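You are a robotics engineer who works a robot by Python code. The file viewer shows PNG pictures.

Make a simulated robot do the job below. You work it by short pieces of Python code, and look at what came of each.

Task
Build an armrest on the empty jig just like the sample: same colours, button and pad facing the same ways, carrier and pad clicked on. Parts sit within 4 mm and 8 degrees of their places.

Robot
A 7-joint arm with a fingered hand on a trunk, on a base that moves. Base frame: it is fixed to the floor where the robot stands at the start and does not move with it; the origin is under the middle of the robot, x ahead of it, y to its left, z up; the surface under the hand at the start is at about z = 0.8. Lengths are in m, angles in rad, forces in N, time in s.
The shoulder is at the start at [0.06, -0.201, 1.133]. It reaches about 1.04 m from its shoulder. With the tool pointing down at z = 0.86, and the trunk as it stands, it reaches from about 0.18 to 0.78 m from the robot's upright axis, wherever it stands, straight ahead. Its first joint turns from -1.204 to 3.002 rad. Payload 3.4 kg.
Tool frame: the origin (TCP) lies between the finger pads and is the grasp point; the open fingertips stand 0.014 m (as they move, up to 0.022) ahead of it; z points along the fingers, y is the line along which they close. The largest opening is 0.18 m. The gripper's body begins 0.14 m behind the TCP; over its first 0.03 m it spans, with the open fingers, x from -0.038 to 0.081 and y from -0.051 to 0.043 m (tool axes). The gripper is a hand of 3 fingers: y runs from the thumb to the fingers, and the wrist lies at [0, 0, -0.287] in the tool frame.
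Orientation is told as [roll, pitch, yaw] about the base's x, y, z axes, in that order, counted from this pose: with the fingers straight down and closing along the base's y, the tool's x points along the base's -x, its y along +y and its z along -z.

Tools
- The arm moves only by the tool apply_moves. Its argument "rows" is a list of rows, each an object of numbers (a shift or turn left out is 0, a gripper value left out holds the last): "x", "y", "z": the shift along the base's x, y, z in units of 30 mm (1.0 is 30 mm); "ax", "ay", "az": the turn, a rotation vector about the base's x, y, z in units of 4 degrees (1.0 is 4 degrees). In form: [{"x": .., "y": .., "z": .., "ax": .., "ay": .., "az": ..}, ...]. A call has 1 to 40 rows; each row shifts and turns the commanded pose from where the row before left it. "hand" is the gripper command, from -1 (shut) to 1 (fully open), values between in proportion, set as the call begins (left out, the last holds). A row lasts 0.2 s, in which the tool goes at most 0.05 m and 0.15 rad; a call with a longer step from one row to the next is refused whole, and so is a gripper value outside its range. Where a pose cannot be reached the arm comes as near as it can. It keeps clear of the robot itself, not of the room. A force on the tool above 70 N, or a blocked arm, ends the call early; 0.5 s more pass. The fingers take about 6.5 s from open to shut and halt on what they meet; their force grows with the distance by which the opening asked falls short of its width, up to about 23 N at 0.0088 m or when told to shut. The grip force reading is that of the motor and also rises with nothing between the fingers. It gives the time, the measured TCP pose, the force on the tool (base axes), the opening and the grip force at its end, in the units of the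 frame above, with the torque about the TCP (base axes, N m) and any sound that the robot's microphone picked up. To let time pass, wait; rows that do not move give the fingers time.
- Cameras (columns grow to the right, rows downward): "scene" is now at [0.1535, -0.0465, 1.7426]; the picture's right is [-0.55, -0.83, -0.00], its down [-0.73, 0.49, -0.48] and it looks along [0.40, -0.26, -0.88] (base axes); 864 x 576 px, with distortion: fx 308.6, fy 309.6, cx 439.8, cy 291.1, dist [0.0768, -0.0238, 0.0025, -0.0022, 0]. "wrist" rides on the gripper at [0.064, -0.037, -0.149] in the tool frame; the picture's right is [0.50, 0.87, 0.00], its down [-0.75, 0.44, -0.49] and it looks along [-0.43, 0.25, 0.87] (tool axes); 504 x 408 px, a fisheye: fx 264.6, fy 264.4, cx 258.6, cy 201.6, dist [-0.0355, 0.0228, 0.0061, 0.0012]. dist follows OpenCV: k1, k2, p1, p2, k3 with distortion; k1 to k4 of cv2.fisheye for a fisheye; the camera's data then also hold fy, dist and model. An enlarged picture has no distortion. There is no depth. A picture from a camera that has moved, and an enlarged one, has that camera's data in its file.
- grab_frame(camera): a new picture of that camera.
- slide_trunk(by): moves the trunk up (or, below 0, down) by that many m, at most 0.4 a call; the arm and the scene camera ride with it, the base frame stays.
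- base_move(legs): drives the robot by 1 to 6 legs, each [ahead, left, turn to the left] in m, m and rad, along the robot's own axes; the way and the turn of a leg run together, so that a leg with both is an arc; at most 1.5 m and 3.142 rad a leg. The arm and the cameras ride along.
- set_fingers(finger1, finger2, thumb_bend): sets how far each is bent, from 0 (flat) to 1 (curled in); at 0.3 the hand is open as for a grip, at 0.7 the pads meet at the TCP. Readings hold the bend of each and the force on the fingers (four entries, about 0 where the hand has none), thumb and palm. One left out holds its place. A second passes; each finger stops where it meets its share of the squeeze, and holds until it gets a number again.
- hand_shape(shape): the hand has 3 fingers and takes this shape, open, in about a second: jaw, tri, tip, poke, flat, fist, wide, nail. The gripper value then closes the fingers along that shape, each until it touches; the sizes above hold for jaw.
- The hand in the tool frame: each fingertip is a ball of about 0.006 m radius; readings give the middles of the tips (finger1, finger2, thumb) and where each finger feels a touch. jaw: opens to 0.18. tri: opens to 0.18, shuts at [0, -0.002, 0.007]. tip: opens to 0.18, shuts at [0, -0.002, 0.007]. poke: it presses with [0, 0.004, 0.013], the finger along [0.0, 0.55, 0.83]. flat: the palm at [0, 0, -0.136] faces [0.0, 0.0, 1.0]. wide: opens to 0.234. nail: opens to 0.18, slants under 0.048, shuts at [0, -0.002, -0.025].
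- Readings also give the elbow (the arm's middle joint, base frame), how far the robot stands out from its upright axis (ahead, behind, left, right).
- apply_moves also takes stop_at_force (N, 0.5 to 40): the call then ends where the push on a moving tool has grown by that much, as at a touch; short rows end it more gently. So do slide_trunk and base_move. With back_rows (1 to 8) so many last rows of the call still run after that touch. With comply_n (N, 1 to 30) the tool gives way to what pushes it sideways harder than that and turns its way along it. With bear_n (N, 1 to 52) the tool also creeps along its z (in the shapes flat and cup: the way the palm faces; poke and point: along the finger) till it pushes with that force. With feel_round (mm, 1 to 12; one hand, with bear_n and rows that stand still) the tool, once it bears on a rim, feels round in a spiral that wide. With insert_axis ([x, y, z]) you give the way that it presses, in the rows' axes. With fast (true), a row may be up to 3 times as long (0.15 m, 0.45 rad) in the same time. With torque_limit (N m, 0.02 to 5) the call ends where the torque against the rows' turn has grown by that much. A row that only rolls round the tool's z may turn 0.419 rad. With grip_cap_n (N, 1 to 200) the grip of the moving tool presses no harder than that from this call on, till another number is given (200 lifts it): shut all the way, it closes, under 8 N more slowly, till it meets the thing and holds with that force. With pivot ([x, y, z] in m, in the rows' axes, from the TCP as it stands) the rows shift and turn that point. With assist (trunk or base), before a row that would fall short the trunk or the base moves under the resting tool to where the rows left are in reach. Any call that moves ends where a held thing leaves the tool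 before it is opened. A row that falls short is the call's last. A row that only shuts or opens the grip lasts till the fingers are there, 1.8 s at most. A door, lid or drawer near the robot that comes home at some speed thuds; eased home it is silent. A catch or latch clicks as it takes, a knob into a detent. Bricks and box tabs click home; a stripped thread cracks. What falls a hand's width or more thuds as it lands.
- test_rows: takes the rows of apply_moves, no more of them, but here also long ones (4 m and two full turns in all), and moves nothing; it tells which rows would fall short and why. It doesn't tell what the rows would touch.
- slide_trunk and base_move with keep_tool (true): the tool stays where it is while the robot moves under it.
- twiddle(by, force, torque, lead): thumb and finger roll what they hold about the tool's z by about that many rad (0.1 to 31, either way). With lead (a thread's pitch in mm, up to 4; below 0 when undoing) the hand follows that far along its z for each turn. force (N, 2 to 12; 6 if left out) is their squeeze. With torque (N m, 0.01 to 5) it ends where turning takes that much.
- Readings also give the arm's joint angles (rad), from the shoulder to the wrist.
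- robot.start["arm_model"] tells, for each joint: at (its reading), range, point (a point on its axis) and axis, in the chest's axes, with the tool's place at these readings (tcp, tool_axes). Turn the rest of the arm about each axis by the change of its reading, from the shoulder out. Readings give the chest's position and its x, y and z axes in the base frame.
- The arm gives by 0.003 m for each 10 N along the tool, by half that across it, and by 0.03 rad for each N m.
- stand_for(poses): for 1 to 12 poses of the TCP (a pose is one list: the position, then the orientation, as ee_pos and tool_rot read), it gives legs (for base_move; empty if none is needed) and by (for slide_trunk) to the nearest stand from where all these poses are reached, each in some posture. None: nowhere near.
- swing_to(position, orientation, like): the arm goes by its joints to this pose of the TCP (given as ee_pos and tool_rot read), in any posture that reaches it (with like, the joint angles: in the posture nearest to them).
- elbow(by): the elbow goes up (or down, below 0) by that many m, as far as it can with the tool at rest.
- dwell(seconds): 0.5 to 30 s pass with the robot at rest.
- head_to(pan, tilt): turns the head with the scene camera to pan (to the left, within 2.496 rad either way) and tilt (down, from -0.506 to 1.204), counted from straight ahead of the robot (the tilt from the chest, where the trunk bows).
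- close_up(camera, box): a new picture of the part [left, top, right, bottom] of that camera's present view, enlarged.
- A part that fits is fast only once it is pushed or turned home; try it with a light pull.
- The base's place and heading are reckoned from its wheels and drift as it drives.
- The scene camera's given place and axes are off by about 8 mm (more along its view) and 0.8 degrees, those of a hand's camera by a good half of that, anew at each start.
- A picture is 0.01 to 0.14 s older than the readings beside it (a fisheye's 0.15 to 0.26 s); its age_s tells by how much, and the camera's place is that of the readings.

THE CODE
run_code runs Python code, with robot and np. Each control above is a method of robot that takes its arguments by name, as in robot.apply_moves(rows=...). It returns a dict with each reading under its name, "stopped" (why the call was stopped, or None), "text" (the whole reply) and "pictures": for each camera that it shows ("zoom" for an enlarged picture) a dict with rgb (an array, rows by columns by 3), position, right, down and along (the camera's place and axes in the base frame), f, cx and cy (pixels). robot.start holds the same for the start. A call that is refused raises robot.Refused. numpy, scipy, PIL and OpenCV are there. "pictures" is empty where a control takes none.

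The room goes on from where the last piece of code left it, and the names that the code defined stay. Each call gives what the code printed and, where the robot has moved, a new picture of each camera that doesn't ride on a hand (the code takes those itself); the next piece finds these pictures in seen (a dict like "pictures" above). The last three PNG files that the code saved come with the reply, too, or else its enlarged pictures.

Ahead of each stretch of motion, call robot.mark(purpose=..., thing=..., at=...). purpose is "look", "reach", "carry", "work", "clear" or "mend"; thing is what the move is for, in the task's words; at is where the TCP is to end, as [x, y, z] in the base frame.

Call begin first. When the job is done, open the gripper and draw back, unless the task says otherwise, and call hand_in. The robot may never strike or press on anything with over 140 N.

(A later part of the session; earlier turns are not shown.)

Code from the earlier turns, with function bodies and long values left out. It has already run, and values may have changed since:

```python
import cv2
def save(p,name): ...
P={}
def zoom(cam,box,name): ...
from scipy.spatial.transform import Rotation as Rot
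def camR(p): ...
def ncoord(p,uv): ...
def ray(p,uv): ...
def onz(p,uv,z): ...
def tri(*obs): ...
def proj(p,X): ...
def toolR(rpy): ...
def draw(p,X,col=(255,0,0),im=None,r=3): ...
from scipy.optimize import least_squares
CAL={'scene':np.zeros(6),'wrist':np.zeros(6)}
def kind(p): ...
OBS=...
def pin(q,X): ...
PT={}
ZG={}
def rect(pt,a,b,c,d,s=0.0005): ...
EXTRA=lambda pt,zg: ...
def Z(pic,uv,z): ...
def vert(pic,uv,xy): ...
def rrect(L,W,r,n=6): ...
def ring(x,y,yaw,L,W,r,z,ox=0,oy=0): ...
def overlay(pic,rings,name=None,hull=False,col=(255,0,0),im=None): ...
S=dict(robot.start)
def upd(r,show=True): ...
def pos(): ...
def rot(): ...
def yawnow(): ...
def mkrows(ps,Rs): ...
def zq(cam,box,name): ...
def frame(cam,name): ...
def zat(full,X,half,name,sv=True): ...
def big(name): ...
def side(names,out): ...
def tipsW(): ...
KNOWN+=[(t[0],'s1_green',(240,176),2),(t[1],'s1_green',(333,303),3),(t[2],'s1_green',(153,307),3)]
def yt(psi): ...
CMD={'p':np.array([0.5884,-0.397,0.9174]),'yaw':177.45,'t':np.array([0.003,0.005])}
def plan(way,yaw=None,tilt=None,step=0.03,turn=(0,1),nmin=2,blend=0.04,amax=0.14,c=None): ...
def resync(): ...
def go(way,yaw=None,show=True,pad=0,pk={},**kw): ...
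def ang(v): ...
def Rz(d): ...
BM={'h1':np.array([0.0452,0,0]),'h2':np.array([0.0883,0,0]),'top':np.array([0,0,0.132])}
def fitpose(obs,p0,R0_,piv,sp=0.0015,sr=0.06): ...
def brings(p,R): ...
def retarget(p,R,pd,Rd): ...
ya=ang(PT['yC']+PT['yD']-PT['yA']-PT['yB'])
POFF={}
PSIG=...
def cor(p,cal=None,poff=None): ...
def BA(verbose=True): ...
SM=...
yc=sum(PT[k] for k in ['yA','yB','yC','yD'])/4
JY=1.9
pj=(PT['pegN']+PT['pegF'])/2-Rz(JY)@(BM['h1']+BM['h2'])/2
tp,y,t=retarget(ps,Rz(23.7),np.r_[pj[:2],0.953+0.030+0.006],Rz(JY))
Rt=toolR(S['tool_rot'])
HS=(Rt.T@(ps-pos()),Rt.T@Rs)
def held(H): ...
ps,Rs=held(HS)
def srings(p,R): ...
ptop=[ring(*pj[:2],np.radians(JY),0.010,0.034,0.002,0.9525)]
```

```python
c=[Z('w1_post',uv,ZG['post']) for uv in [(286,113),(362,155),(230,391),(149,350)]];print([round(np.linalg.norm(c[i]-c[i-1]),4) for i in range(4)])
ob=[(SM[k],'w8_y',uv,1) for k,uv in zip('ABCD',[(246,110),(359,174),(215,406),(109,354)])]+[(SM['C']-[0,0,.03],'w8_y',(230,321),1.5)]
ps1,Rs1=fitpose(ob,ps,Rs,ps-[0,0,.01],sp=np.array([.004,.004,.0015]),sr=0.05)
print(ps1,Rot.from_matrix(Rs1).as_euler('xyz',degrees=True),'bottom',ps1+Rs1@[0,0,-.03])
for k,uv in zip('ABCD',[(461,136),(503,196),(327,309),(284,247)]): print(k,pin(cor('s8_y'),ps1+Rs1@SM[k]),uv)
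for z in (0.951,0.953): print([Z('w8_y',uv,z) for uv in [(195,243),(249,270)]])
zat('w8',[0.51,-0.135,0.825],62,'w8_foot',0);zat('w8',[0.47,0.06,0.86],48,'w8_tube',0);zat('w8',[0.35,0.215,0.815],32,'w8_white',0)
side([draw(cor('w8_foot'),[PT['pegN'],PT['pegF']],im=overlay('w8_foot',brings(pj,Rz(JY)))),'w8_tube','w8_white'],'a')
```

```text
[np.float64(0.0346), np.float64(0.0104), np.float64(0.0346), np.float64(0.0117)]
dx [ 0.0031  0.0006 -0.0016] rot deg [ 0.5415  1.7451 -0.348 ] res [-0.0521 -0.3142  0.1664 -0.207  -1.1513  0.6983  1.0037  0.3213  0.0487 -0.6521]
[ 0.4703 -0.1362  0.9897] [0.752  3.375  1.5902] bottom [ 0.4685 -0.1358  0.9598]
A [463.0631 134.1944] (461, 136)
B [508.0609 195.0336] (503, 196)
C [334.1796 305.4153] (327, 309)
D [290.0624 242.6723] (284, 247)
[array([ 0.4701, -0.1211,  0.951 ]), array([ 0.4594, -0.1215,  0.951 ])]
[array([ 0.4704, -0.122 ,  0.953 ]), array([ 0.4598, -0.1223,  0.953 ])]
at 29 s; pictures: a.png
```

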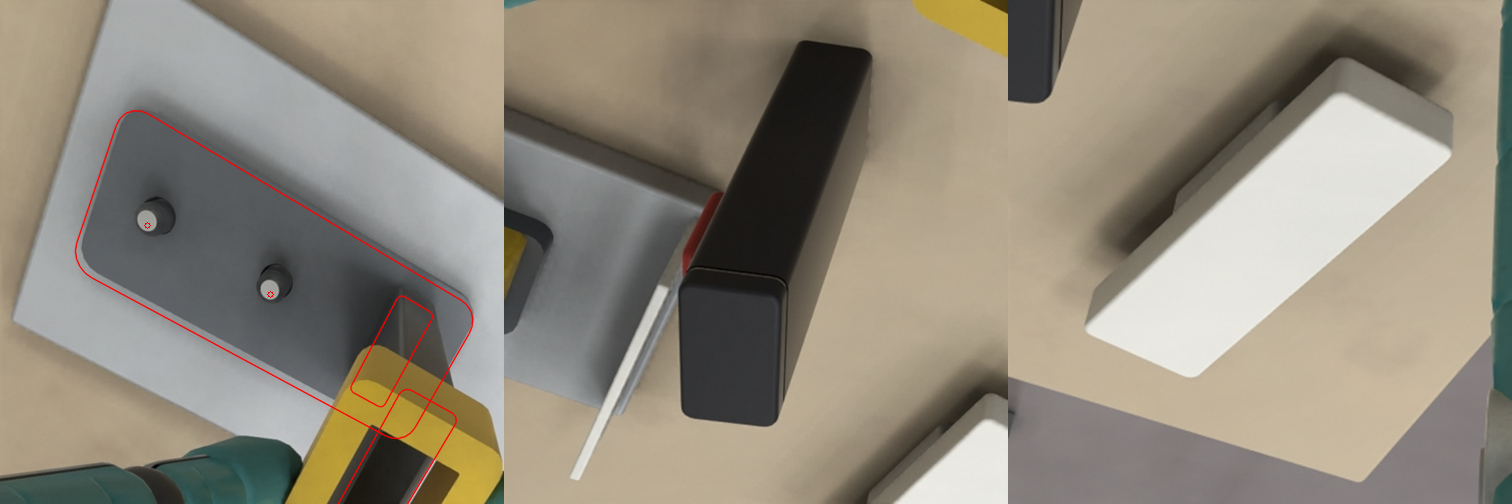

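```python
tp,y,t=retarget(ps1,Rs1,np.array([0.4655,-0.1387,0.9525+0.030+0.003]),Rz(JY)); print(tp,y,t)
Rt=toolR(S['tool_rot']); HS=(Rt.T@(ps1-pos()),Rt.T@Rs1)
r=go([tp,tp-[0,0,0.022]],y,pk=dict(tilt=t,turn=(0,0.2),step=0.005,blend=0.002),stop_at_force=5,pad=1)
ps,Rs=held(HS);frame('wrist','w9');zat('w9',ps-[0,0,.008],58,'w9_y',0)
side(['w9_y',overlay('w9_y',ptop,col=(0,255,0),im=overlay('w9_y',srings(ps,Rs)))],'a');print(ps)
```

```text
[ 0.4544 -0.1377  0.9795] 90.96700730504277 [-0.0611  0.0122]
time: 31.3
ee_pos: [0.454, -0.1357, 0.9593]
tool_rot: [-0.065, 0.007, 1.59]
wrist_force: [1.7, 0.3, 0.0]
torque: [0.01, -0.04, 0.03]
gripper_width: 0.0366
gripper_force: 11.6
bend: [0.66, 0.66, 0.6]
finger forces: [7.4, 8.1, 0.0, 0.0, 17.2, 0.1]
fingertips: [[0.0139, 0.0088, 0.0048], [-0.0128, 0.0093, 0.0052], [-0.0003, -0.0282, 0.0066]]
touch: [[0.014, 0.005, 0.0055], [-0.0138, 0.0066, 0.0051], [0.0008, -0.0248, 0.0075]]
joint angles: [1.84, 0.841, -1.403, 2.011, -1.44, 1.756, 1.164]
joints allow a turn about the tool's z of: [1.745, -4.014]
[ 0.4637 -0.1366  0.9636]
at 31 s; pictures: scene, a.png
```

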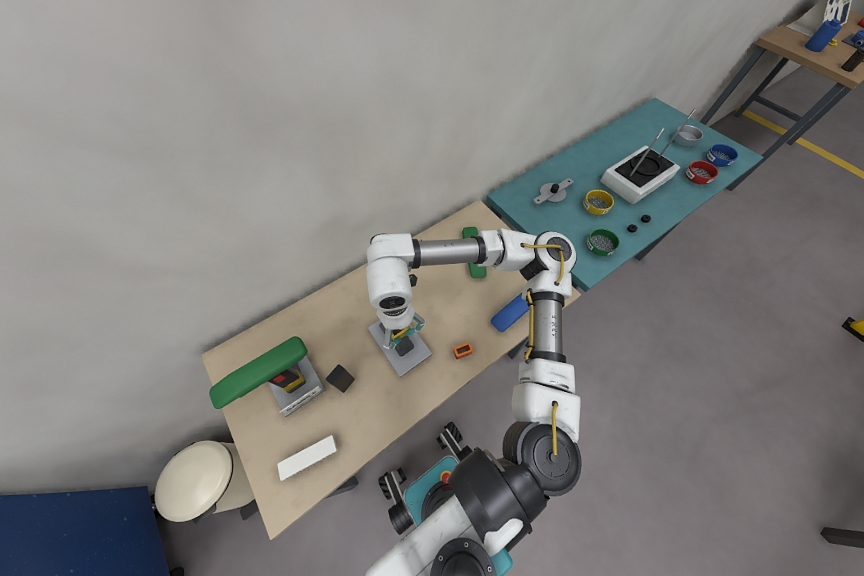

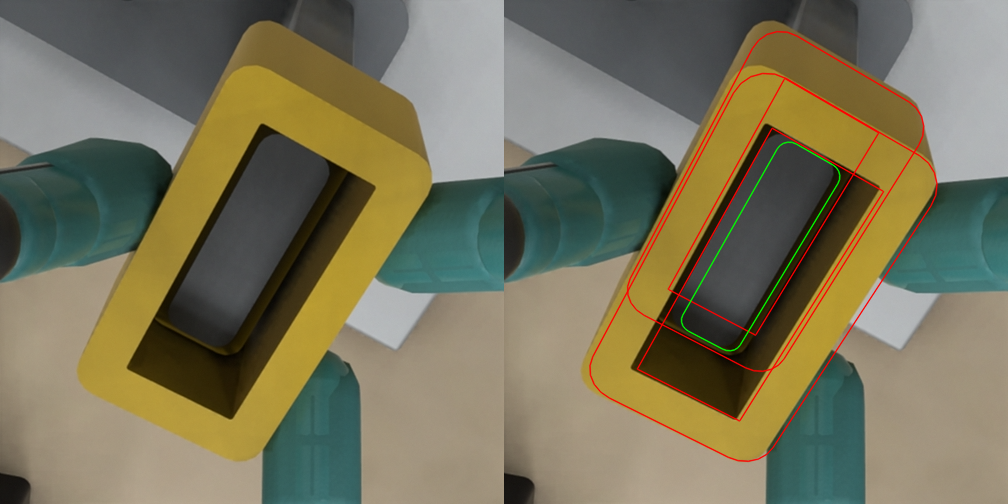

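```python
c=CMD['p']+[0.001,0,0]
r=go([c-[0,0,0.103]],pk=dict(step=0.014),show=False);print(S['ee_pos'],S['wrist_force'],S['stopped'])
assert abs(S['wrist_force'][2])<5
r=go([c-[0,0,0.117]],pk=dict(step=0.004),stop_at_force=3,pad=1)
ps,Rs=held(HS);frame('wrist','w10');big('w10');print(ps)
```

```text
[0.4545, -0.1373, 0.8569] [1.4, 1.1, 0.2] None
time: 35.8
ee_pos: [0.4552, -0.138, 0.844]
tool_rot: [-0.062, 0.005, 1.589]
wrist_force: [-0.5, 2.0, 0.9]
torque: [0.04, -0.01, 0.03]
gripper_width: 0.037
gripper_force: 12.3
bend: [0.66, 0.66, 0.6]
finger forces: [8.1, 8.7, 0.0, 0.0, 16.9, 0.1]
fingertips: [[0.0139, 0.0088, 0.0048], [-0.0128, 0.0093, 0.0052], [-0.0003, -0.0282, 0.0066]]
touch: [[0.0141, 0.0046, 0.0067], [-0.0138, 0.0061, 0.0062], [0.0002, -0.0255, 0.0073]]
joint angles: [1.669, 0.871, -1.513, 2.061, -1.642, 1.59, 1.168]
joints allow a turn about the tool's z of: [1.745, -4.014]
stopped in row 7: the force on the tool changed by as much as was asked; the commanded pose now lies on the row's line, as far along as the tool got
STOPPED stopped in row 7: the force on the tool changed by as much as was asked; the commanded pose now lies on the row's line, as far along as the tool got
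[ 0.4649 -0.1389  0.8482]
at 36 s; pictures: scene, w10.png
```

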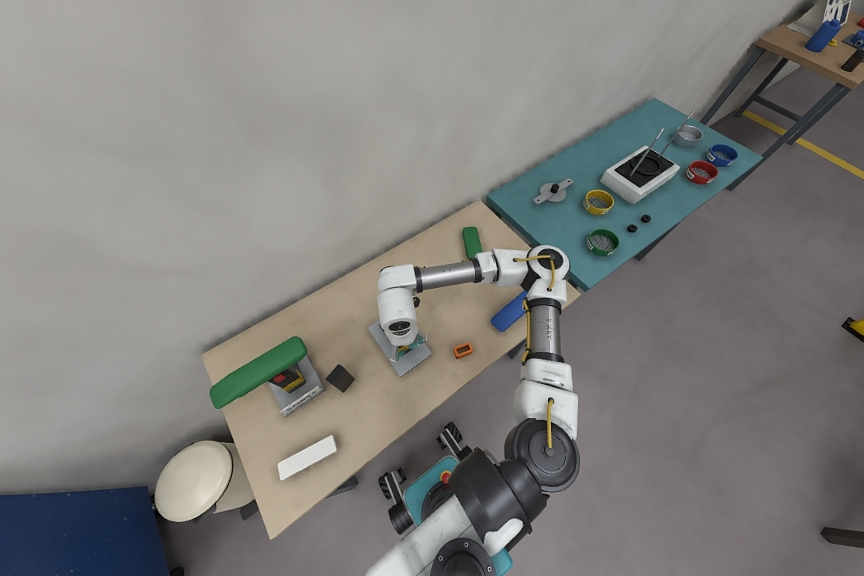

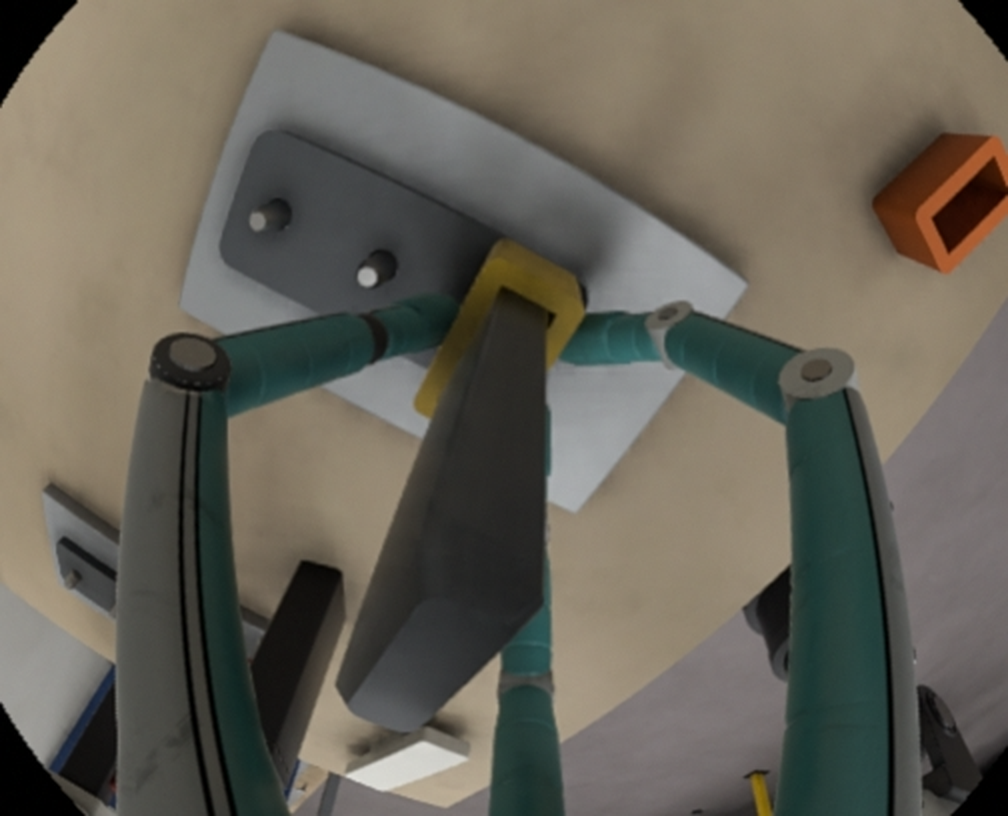

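```python
zat('w10',[0.35,0.215,0.815],36,'w10_white',0)
from scipy.ndimage import map_coordinates, gaussian_filter
IMG={}
def fimg(pic):
    if pic not in IMG: IMG[pic]=gaussian_filter(P[pic]['rgb'].astype(float),(1,1,0))
    return IMG[pic]
def hull2(q,X):
    u=pin(q,X); idx=cv2.convexHull(u.astype(np.float32),returnPoints=False).ravel(); return u[idx]
def sdist(H,pts):
    e=np.roll(H,-1,0)-H; L=np.linalg.norm(e,axis=1); k=L>1e-6; n=np.c_[e[:,1],-e[:,0]][k]/L[k,None]; A=H[k]
    if np.dot(n[0],A[0]-H.mean(0))<0: n=-n
    return (((pts[:,None,:]-A[None])*n[None]).sum(-1)).max(1)
def edgepts(pic,H,rad,ds=6,thr=3):
    im=fimg(pic); c=H.mean(0); out=[]; Hc=np.vstack([H,H[:1]]); s=np.r_[0,np.cumsum(np.linalg.norm(np.diff(Hc,axis=0),axis=1)+1e-9)]
    at=lambda t:np.array([np.interp(t%s[-1],s,Hc[:,k]) for k in (0,1)])
    ts=np.arange(-rad,rad+.01,0.5)
    for t in np.arange(0,s[-1],ds):
        p=at(t);d=at(t+1)-at(t-1);n=np.array([d[1],-d[0]])/np.linalg.norm(d)
        q=p+ts[:,None]*n
        if q.min()<2 or q[:,0].max()>im.shape[1]-3 or q[:,1].max()>im.shape[0]-3: continue
        v=np.stack([map_coordinates(im[...,k],[q[:,1],q[:,0]],order=1) for k in range(3)],1)
        g=np.linalg.norm(np.gradient(v,axis=0),axis=1)*2; i=np.argmax(g*np.exp(-0.5*(ts/rad)**2))
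        if g[i]>thr and 0<i<len(ts)-1: out.append(q[i])
    return np.array(out).reshape(-1,2)
def silfit(model,x0,sig,pics,rads=(12,7,4,3),shift=0.0025):
    x=np.r_[x0,np.zeros(2*len(pics))].astype(float);n=len(x0);C={p:cor(p) for p in pics}
    for rad in rads:
        E={p:edgepts(p,hull2(C[p],model(x[:n]))+x[n+2*i:n+2*i+2]*C[p]['f'],rad) for i,p in enumerate(pics)}
        def res(y):
            X=model(y[:n]);r=[(y[:n]-x0)/sig,y[n:]/shift]
            for i,p in enumerate(pics):
                d=sdist(hull2(C[p],X)+y[n+2*i:n+2*i+2]*C[p]['f'],E[p]);k=rad/4
                r.append(np.sign(d)*k*np.sqrt(np.log1p((d/k)**2))/2)
            return np.concatenate(r)
        x=least_squares(res,x,x_scale=0.001).x
    print('fit',x[:n],'shifts mrad',x[n:]*1000);return x[:n]
def tubeM(x): return np.vstack([ring(x[0],x[1],x[2],x[3],x[4],0.004,0.8),ring(x[0],x[1],x[2],x[3],x[4],0.004,x[5]-0.001),ring(x[0],x[1],x[2],x[3]-.002,x[4]-.002,0.003,x[5])])
xt=silfit(tubeM,np.array([0.4698,0.06,np.radians(20.8),0.025,0.048,0.913]),np.array([.005,.005,.1,.003,.003,.003]),['z_tube','wz_tube','w3_tube','w8_tube']);print(np.degrees(xt[2]))
def btn(x,y,yaw,z0,z1,w=0.022): return np.vstack([ring(x,y,yaw,0.006,w,0.001,z,ox=0.015) for z in (z0,z1)])
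side([overlay(p,[tubeM(xt),btn(*xt[:3],0.86,0.887)],hull=True) for p in ['w3_tube','w8_tube','w7_tube']],'a')
sp=(PT['spegN']+PT['spegF'])/2-Rz(JY)@(BM['h1']+BM['h2'])/2;print(sp)
M=[tubeM([*sp[:2],np.radians(JY),*xt[3:]])+[0,0,.05],btn(*sp[:2],np.radians(JY+180),0.91,0.937)]
side([overlay(p,M,hull=True) for p in ['wz_sample','wz_sample_top']]+[overlay('z_sample2',M,hull=True)[:504,:504]],'b')
save(P['w10_white'],'c.png')
```

```text
fit [0.4698 0.0586 0.3579 0.026  0.0497 0.9152] shifts mrad [-1.0486  1.0036  0.5328  0.9095  0.5562 -2.4552 -0.5918 -5.921 ]
20.505126349808307
[0.5538 0.177  0.8339]
at 36 s; pictures: a.png, b.png, c.png
```

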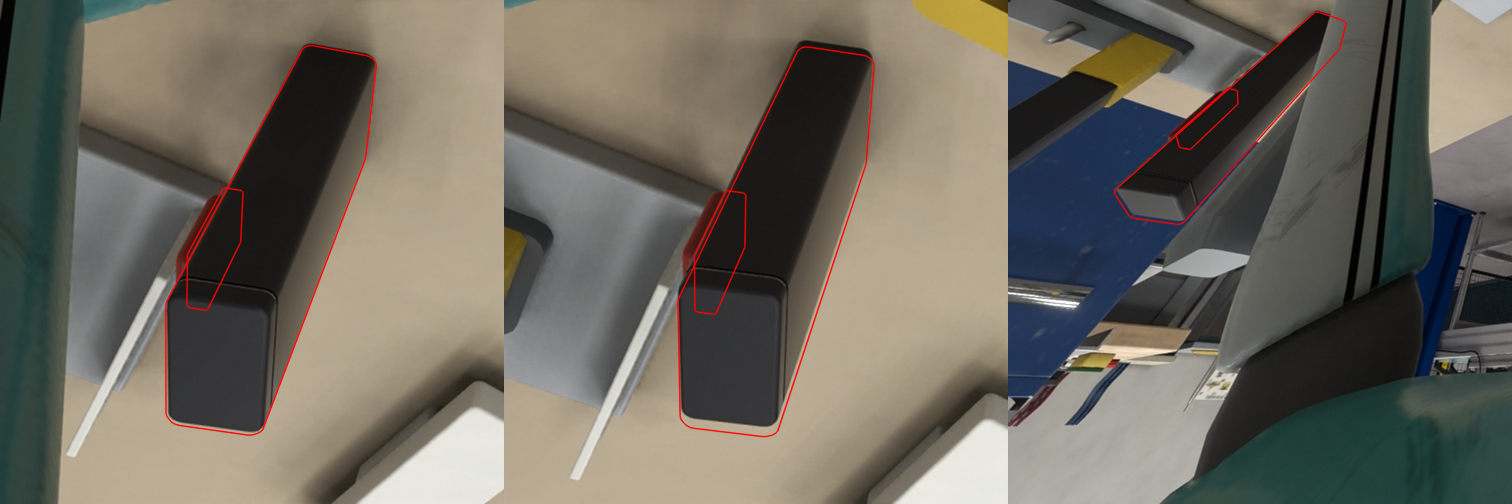

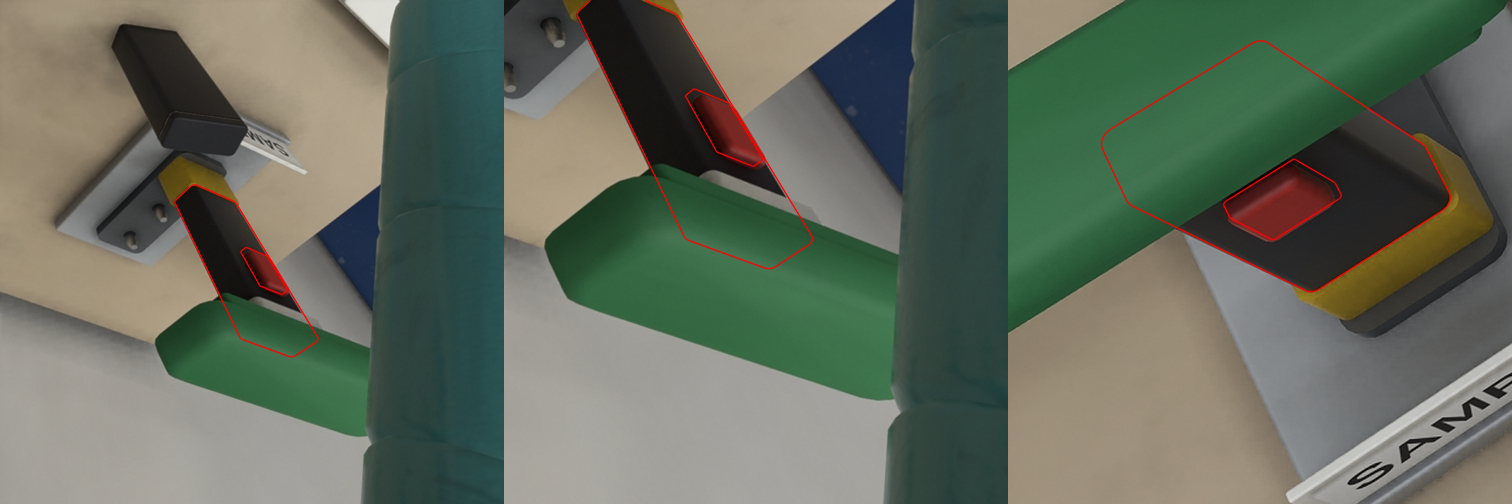

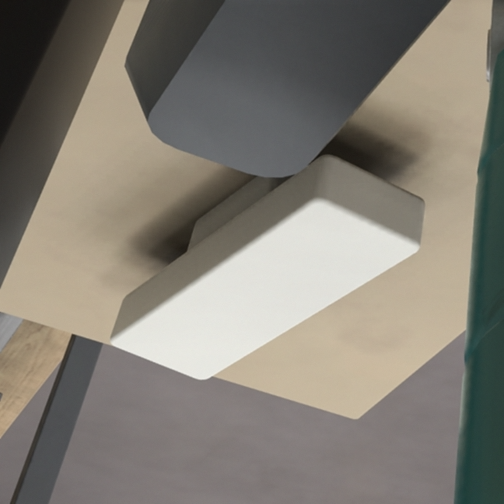

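```python
def carM(x): return np.vstack([ring(x[0],x[1],x[2],x[3],x[4],0.004,x[5]),ring(x[0],x[1],x[2],x[3],x[4],0.004,x[6]-0.0005)])
xc=silfit(carM,np.array([0.351,0.214,np.radians(7.7),0.040,0.138,0.812,0.826]),np.array([.005,.005,.1,.003,.005,.004,.004]),['z_white2','w3_white','w8_white','w10_white'],rads=(16,10,6,4,3));print(np.degrees(xc[2]))
def sock(x,L=0.062,W=0.038,oy=0): return np.vstack([ring(x[0],x[1],x[2],W,L,0.004,z,oy=oy) for z in (0.8,x[5])])
side([overlay(p,[carM(xc),sock(xc)],hull=True) for p in ['w3_white','w8_white','w10_white']],'a')
def padL(s):
    xr,xn,W,z0,H,xs,hn,r,rt=s; out=[]
    for a in np.radians([0,30,60,90]):
        ins=rt*(1-np.cos(a)); dz=rt*(np.sin(a)-1)
        q=ring((xn+xr)/2,0,0,xn-xr-2*ins,W-2*ins,max(r-ins,0.001),0)
        q[:,2]=np.where(q[:,0]>0,hn+dz*0.6,H+dz); out+=[q,np.array([[xs,W/2-ins,H+dz],[xs,-W/2+ins,H+dz]])]
    out.append(ring((xn+xr)/2,0,0,xn-xr,W,r,z0)); return np.vstack(out)
def place(X,x,y,yaw,z): return X@Rot.from_euler('z',yaw).as_matrix().T+[x,y,z]
s0=np.array([-0.09,0.125,0.060,0.008,0.032,0.075,0.018,0.014,0.008])
x0=np.array([0.5538,0.177,np.radians(91.9),0.958])
side([overlay(p,[place(padL(s0),*x0)],hull=True)[:504] for p in ['z_sample','wz_sample_top']],'b')
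x1=np.array([0.635,-0.54,np.radians(151),0.8])
side([overlay(p,[place(padL(s0),*x1)],hull=True)[:504,k:k+504] for p,k in [('s1_green',200),('w1_green',0),('w0_green',0)]],'c')
```

```text
fit [ 0.3523  0.2151 -0.0151  0.0415  0.138   0.8112  0.8251] shifts mrad [-1.7395  1.6857  0.9238 -1.4751  0.426  -3.4459 -0.8783  2.4487]
-0.8634261643439886
at 36 s; pictures: a.png, b.png, c.png
```

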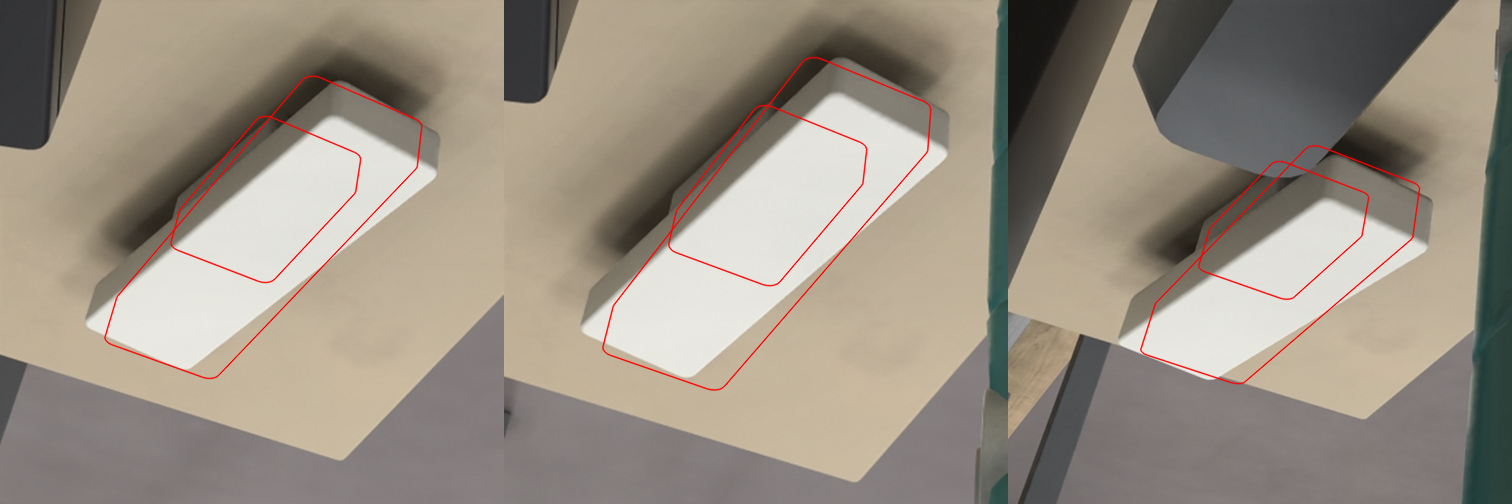

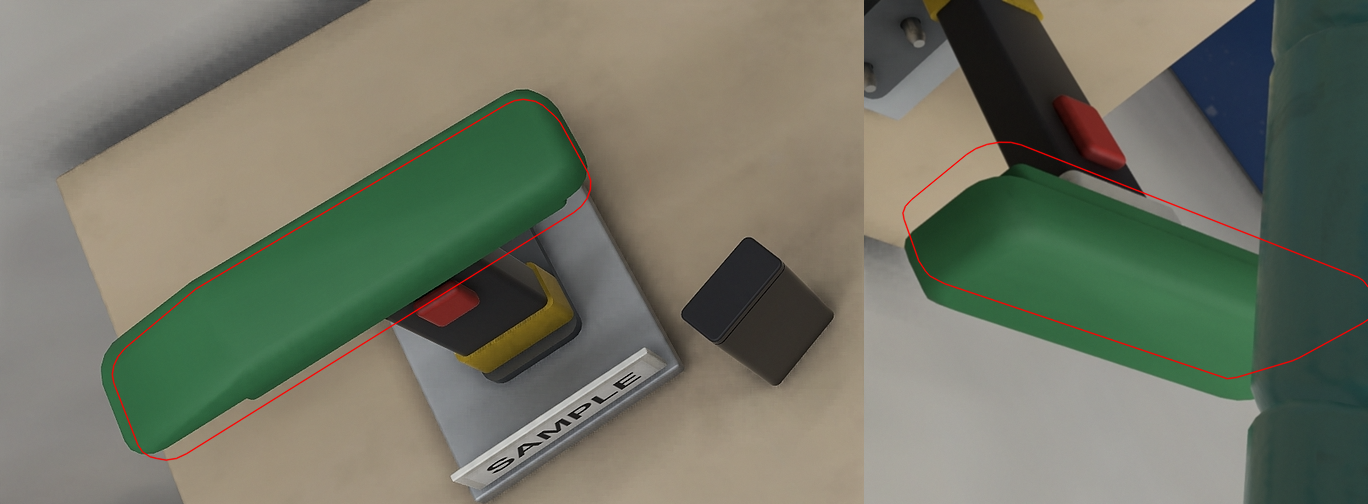

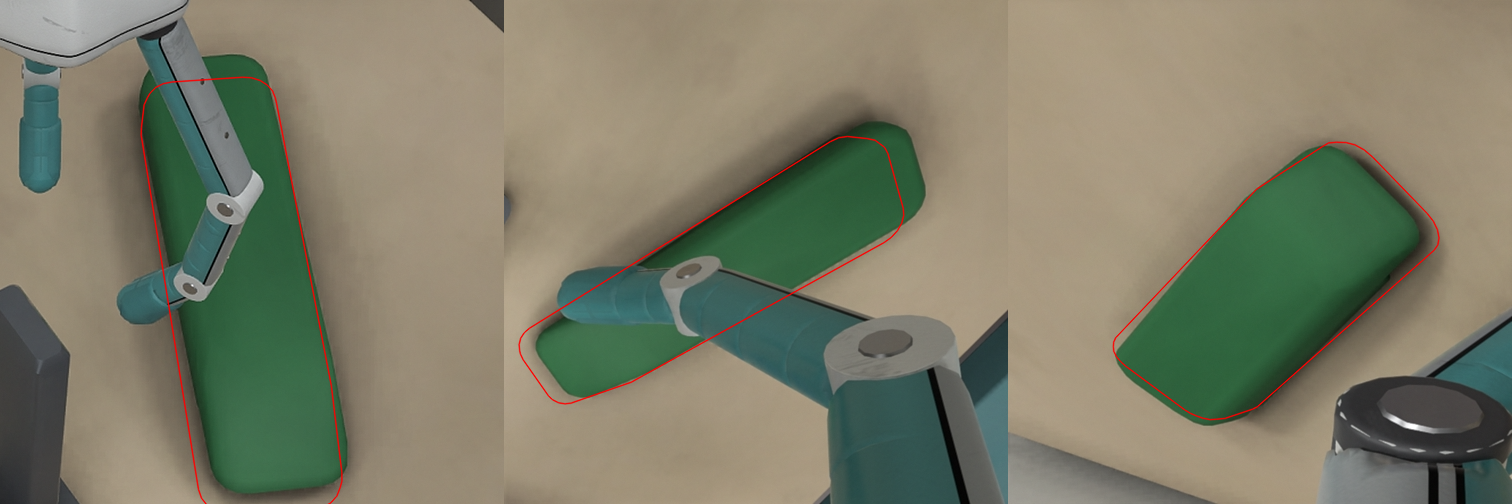

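```python
xc=silfit(carM,np.array([0.351,0.214,np.radians(-7.7),0.040,0.138,0.812,0.826]),np.array([.005,.005,.1,.003,.005,.004,.004]),['z_white2','w3_white','w8_white','w10_white'],rads=(12,8,6,4,3));print(np.degrees(xc[2]))
side([overlay(p,[carM(xc),sock(xc)],hull=True) for p in ['w3_white','w8_white','w10_white']],'a')
def greenpts(pic,stepn=4):
    im=cv2.GaussianBlur(P[pic]['rgb'],(0,0),0.8).astype(float); R_,G,B=im[...,0],im[...,1],im[...,2]
    m=((G>1.25*R_+2)&(G>1.25*B+1)).astype(np.uint8); m=cv2.morphologyEx(m,cv2.MORPH_OPEN,np.ones((3,3)))
    teal=((G>1.25*R_)&(B>1.25*R_)&(G<1.2*B)&(G>0.8*B)).astype(np.uint8); teal=cv2.dilate(cv2.morphologyEx(teal,cv2.MORPH_OPEN,np.ones((4,4))),np.ones((11,11)))
    cs=[c.reshape(-1,2) for c in cv2.findContours(m,cv2.RETR_EXTERNAL,cv2.CHAIN_APPROX_NONE)[0] if cv2.contourArea(c)>800]
    q=np.vstack(cs)[::stepn]; H,W=m.shape
    return q[(q.min(1)>2)&(q[:,0]<W-3)&(q[:,1]<H-3)&(teal[q[:,1],q[:,0]]==0)].astype(float)
def skirtL(s): return np.vstack([ring(0,0,0,s[9],s[10],0.005,z) for z in (0,s[3]+0.001)])
def padres(s,T,pic,E,k,C,sh=0):
    d=np.minimum(sdist(hull2(C,T(padL(s[:9])))+sh*C['f'],E),sdist(hull2(C,T(skirtL(s)))+sh*C['f'],E))+0.5
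    return np.sign(d)*k*np.sqrt(np.log1p((d/k)**2))/2
pA=['z_sample','z_padL','z_padR','wz_sample_top'];pB=['s1_green','w1_green','w0_green','w2_gfar','w2_gnear','s2_br']
E={p:greenpts(p) for p in pA+pB};C={p:cor(p) for p in E}
v0=np.r_[-0.09,0.125,0.060,0.008,0.032,0.075,0.018,0.014,0.008,0.152,0.054, 0.5538,0.177,np.radians(91.9),0.968, 0.645,-0.546,np.radians(151),0.8,np.zeros(2*len(E))]
sg=np.r_[[.01]*11,.002,.01,.03,.01,.01,.01,.05,.0005,[.0015]*(2*len(E))];v=v0.copy()
for k in (8,3,1):
    def res(v):
        return np.concatenate([(v-v0)/sg]+[padres(v[:11],lambda X:place(X,*(v[11:15] if p in pA else v[15:19])),p,E[p],k,C[p],v[19+2*i:21+2*i]) for i,p in enumerate(E)])
    v=least_squares(res,v,x_scale=0.001,max_nfev=25).x
SP=v[:11];padS=v[11:15];padG=v[15:19];print(SP,padS,padG,np.degrees([v[13],v[17]]),v[19:]*1000)
side([overlay(p,[place(padL(SP[:9]),*padS),place(skirtL(SP),*padS)],hull=True)[:504] for p in ['z_sample','wz_sample_top']],'b')
side([overlay(p,[place(padL(SP[:9]),*padG),place(skirtL(SP),*padG)],hull=True)[:504,k:k+504] for p,k in [('s1_green',200),('w2_gfar',0),('w0_green',0)]],'c')
```

```text
fit [ 0.3527  0.2158 -0.1385  0.0418  0.1398  0.8117  0.8245] shifts mrad [-0.1825  0.9402  0.9736 -2.2953  0.1884 -4.7194 -3.0781  1.9296]
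-7.932684450421295
[-0.0952  0.1238  0.0581  0.008   0.0269  0.0723  0.0149  0.0146  0.0068  0.1571  0.0559] [0.5546 0.1779 1.6056 0.9712] [ 0.6415 -0.5459  2.6651  0.7996] [ 91.995  152.7001] [ 0.0555  0.5588  0.5246  0.4247  0.1263  0.6603 -0.9781  0.9714  0.414  -0.8013  0.3466 -0.1729  0.5122 -0.8797  1.1566 -0.4864 -1.5799  0.5755  0.4096
 -0.6531]
at 36 s; pictures: a.png, b.png, c.png
```

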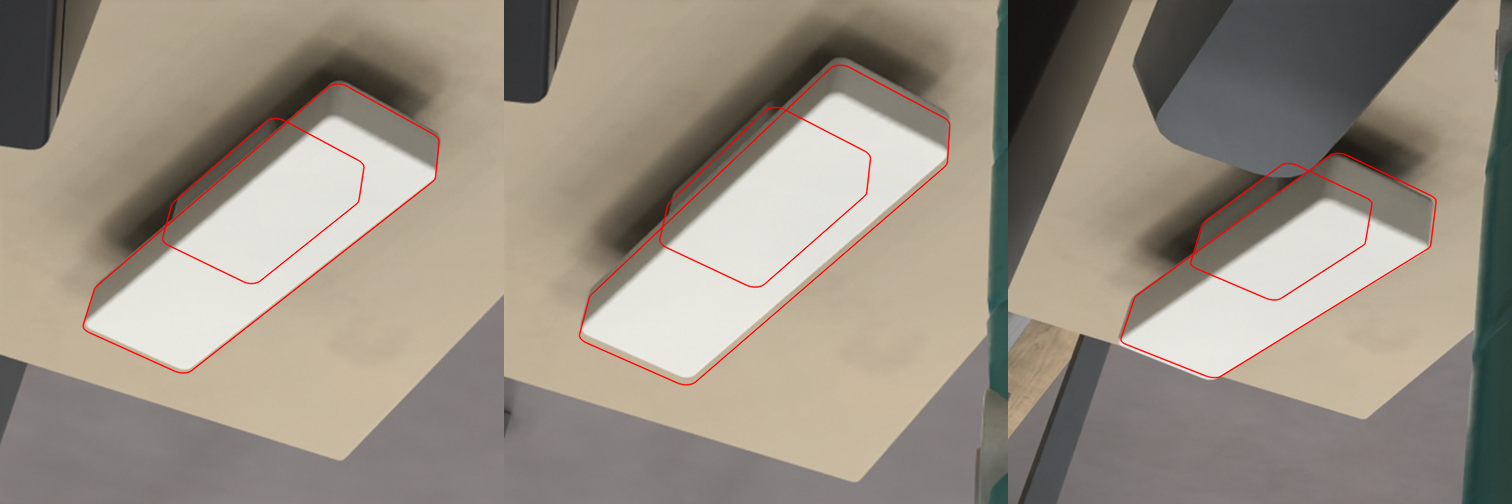

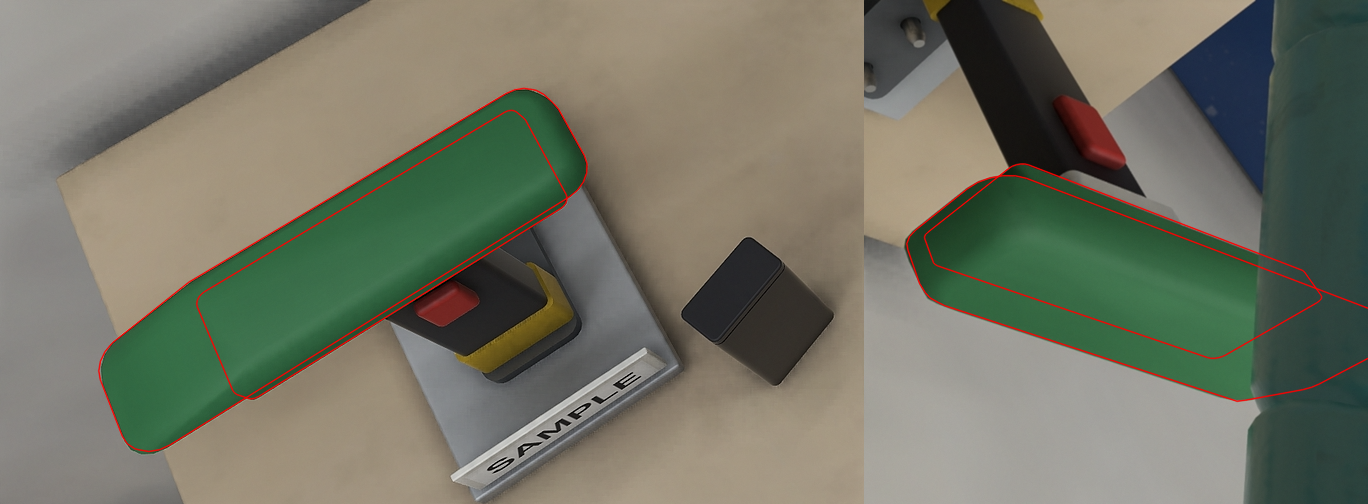

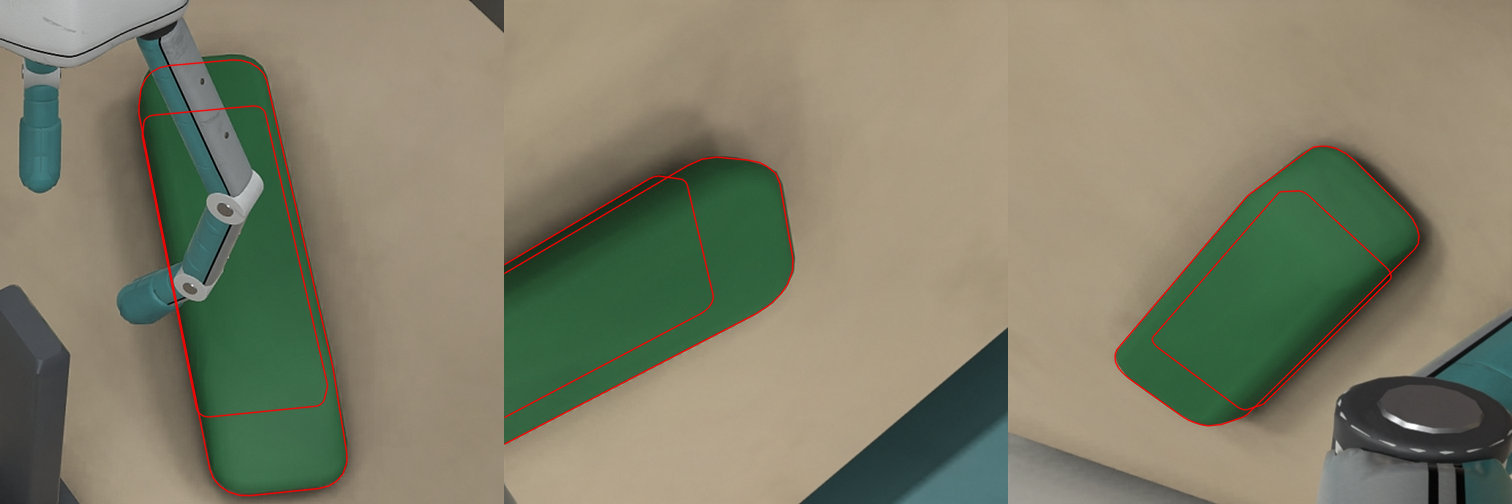

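```python
psi=270+np.degrees(xt[2]); g=np.r_[xt[:2],0.908]+0.0075*yt(psi)
way=[[0.4635,-0.138,0.885],[0.4635,-0.138,1.003],[0.462,0.01,1.003],[*g[:2],0.995],[*g[:2],0.955]];pk=dict(tilt=(0,0),turn=(0.11,0.82),blend=0.025,amax=0.146)
rows,_=plan(way,psi,**pk);print(len(rows),max(abs(r['az']) for r in rows)*np.radians(4));tr=robot.test_rows(rows=rows)['text'];print(tr,g)
assert tr.startswith('every row') and max(abs(r['az']) for r in rows)*np.radians(4)<0.149
robot.mark(purpose='clear',thing='yellow sleeve',at=[0.4635,-0.138,1.0])
upd(robot.apply_moves(rows=[{}],hand=-0.2),False);print(S['gripper_width'],S['wrist_force'])
assert S['gripper_width']>0.065
robot.mark(purpose='reach',thing='black tube with the red button',at=list(map(float,g)))
r=go(way,psi,pk=pk,pad=min(2,40-len(rows)))
frame('wrist','w11');big('w11');zat('w11',[*xt[:2],0.88],55,'w11_tube',0)
frame('scene','s11');zat('s11',[0.48,-0.136,0.87],32,'s11_br',0)
side([overlay('w11_tube',[tubeM(xt)],hull=True),overlay('s11_br',srings(pj+[0,0,.03],Rz(JY))[2:]+ptop)[:504]],'a')
```

```text
36 0.14421090719377663
every row is in reach
fingertips at the last pose, as now bent (base frame): [[0.48, 0.077, 0.95], [0.489, 0.052, 0.95], [0.45, 0.051, 0.948]] [0.4769 0.0612 0.908 ]
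0.0714 [-0.1, 0.2, 0.7]
time: 45.0
ee_pos: [0.4754, 0.0605, 0.9555]
tool_rot: [0.0, 0.002, -1.213]
wrist_force: [-0.2, -0.2, 0.5]
mean force: [-0.04, 0.02, -0.24]
torque: [0.02, 0.02, -0.02]
gripper_width: 0.0715
gripper_force: 0.0
bend: [0.54, 0.54, 0.54]
finger forces: [0.0, 0.1, 0.0, 0.0, 0.0, 0.0]
fingertips: [[0.0354, 0.022, 0.007], [-0.0376, 0.0209, 0.0071], [-0.0004, -0.0434, 0.0069]]
joint angles: [1.854, 0.311, -1.47, 1.651, -1.419, 1.705, -2.143]
joints allow a turn about the tool's z of: [5.76, -0.873]
at 45 s; pictures: scene, w11.png, a.png
```

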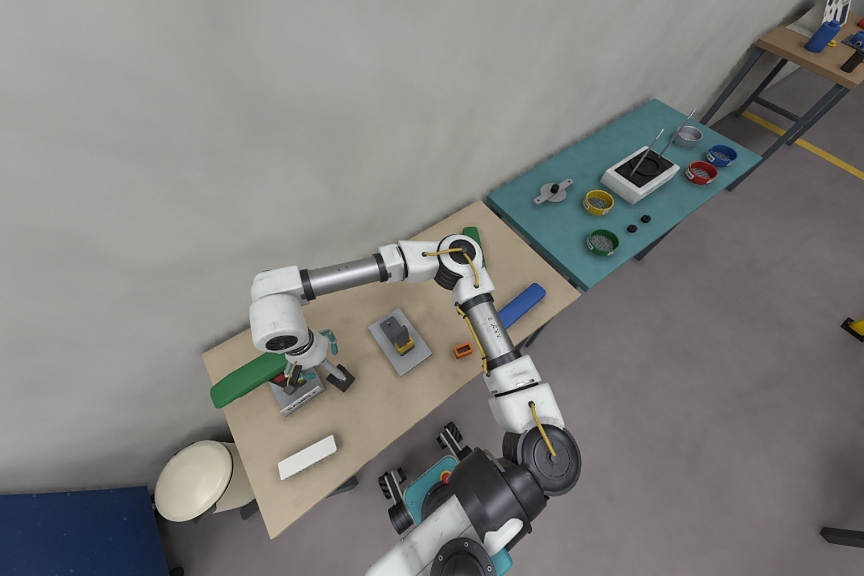

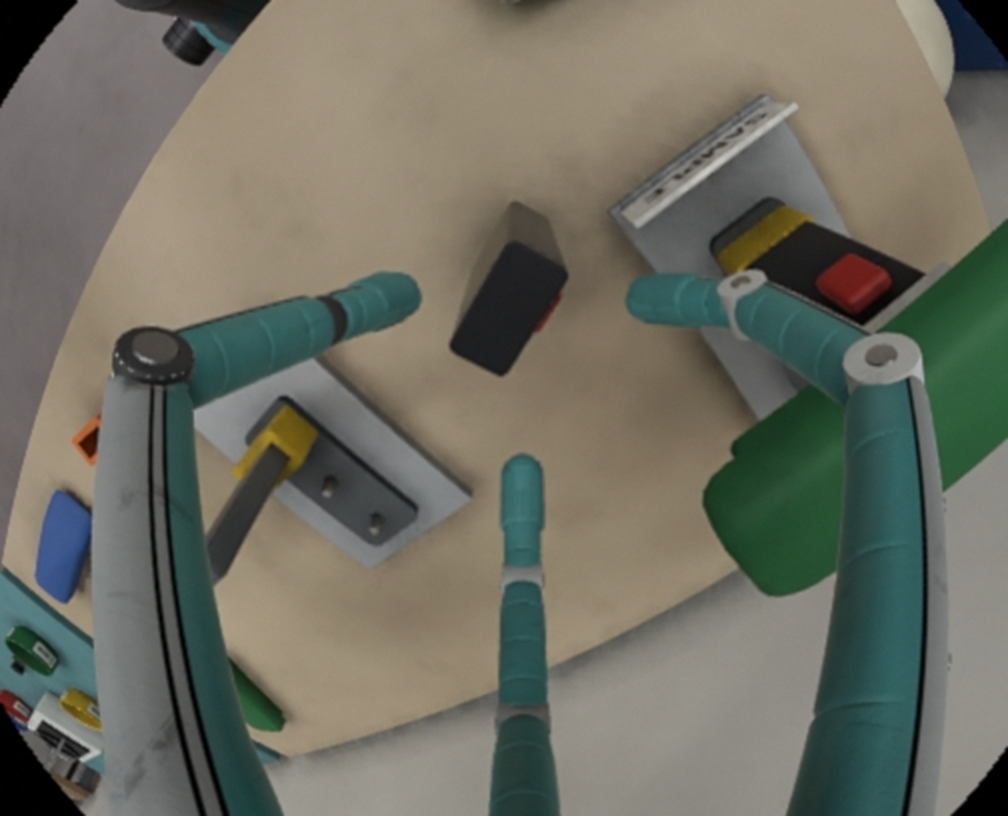

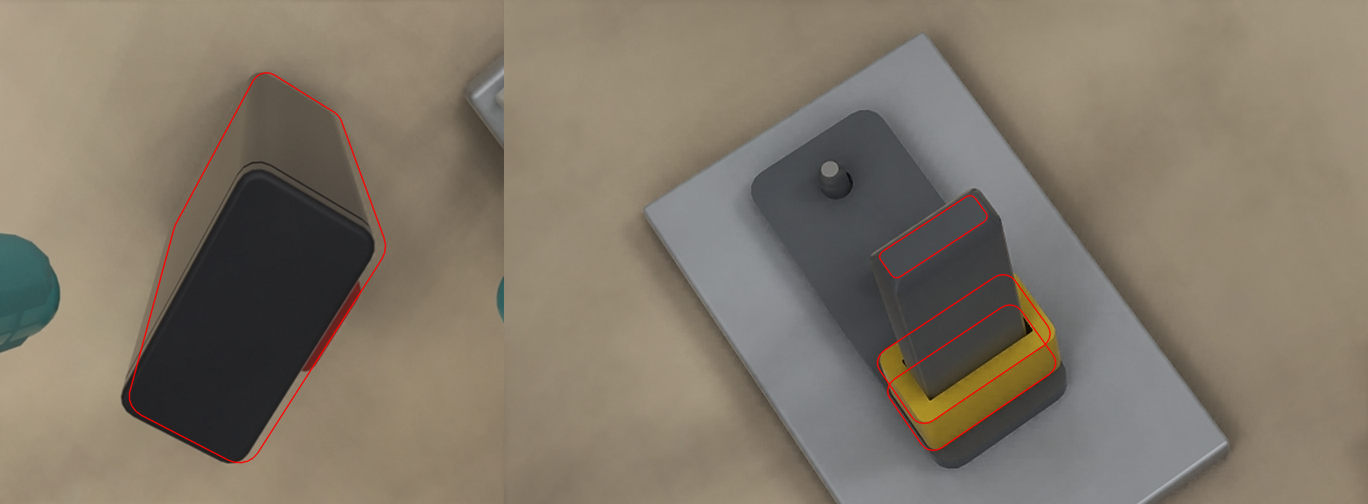

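```python
zat('w11',[0.49,-0.136,0.84],55,'w11_br',0);zat('w11',[0.54,0.177,0.92],60,'w11_sample',0)
x=silfit(lambda x:tubeM(np.r_[x,xt[3:]]),xt[:3]-np.r_[0.0012*yt(psi)[:2],0],np.array([.003,.003,.03]),['w11_tube'],rads=(8,5,3),shift=1e-5)
g=np.r_[x[:2],0.909]+0.0075*yt(psi);print(g,pos(),CMD)
assert np.linalg.norm(g[:2]-pos()[:2])<0.004
r=go([CMD['p']+(g-pos())],pk=dict(step=0.016),hand=-0.3,show=False);print(S['ee_pos'],S['wrist_force'],S['finger forces'])
r=upd(robot.apply_moves(rows=[{}],hand=-1,grip_cap_n=12))
frame('wrist','w12');zat('w12',[*xt[:2],0.885],70,'w12_tube',0);frame('scene','s12');zat('s12',[*xt[:2],0.87],22,'s12_tube',0)
side([overlay('w12_tube',[tubeM(np.r_[x,xt[3:]])],hull=True),overlay('s12_tube',[tubeM(np.r_[x,xt[3:]])],hull=True)[:504,200:704],'w11_sample'],'a')
```

```text
fit [0.4687 0.0573 0.3679] shifts mrad [ 0.0001 -0.    ]
[0.4758 0.0599 0.909 ] [0.4754 0.0605 0.9555] {'p': array([0.4769, 0.0612, 0.955 ]), 'yaw': np.float64(290.5051263498083), 't': array([0., 0.])}
[0.4775, 0.0598, 0.9091] [0.1, 0.1, 0.0] [0.1, 0.1, 0.0, 0.0, 0.0, 0.0]
time: 48.6
ee_pos: [0.4775, 0.0598, 0.9089]
tool_rot: [0.0, 0.004, -1.213]
wrist_force: [0.7, 0.1, -1.0]
mean force: [0.1, -0.02, 0.12]
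torque: [-0.02, -0.01, 0.03]
gripper_width: 0.0278
gripper_force: 11.7
bend: [0.69, 0.69, 0.61]
finger forces: [6.8, 8.3, 0.1, 0.1, 15.0, 0.0]
fingertips: [[0.0076, 0.0082, 0.0043], [-0.0046, 0.0089, 0.0054], [-0.0004, -0.0253, 0.0074]]
touch: [[0.0077, 0.0044, 0.0049], [-0.0061, 0.0036, 0.0055], [0.0001, -0.0222, 0.0073]]
joint angles: [1.789, 0.319, -1.508, 1.677, -1.484, 1.649, -2.135]
joints allow a turn about the tool's z of: [5.236, -0.873]
at 49 s; pictures: scene, a.png
```

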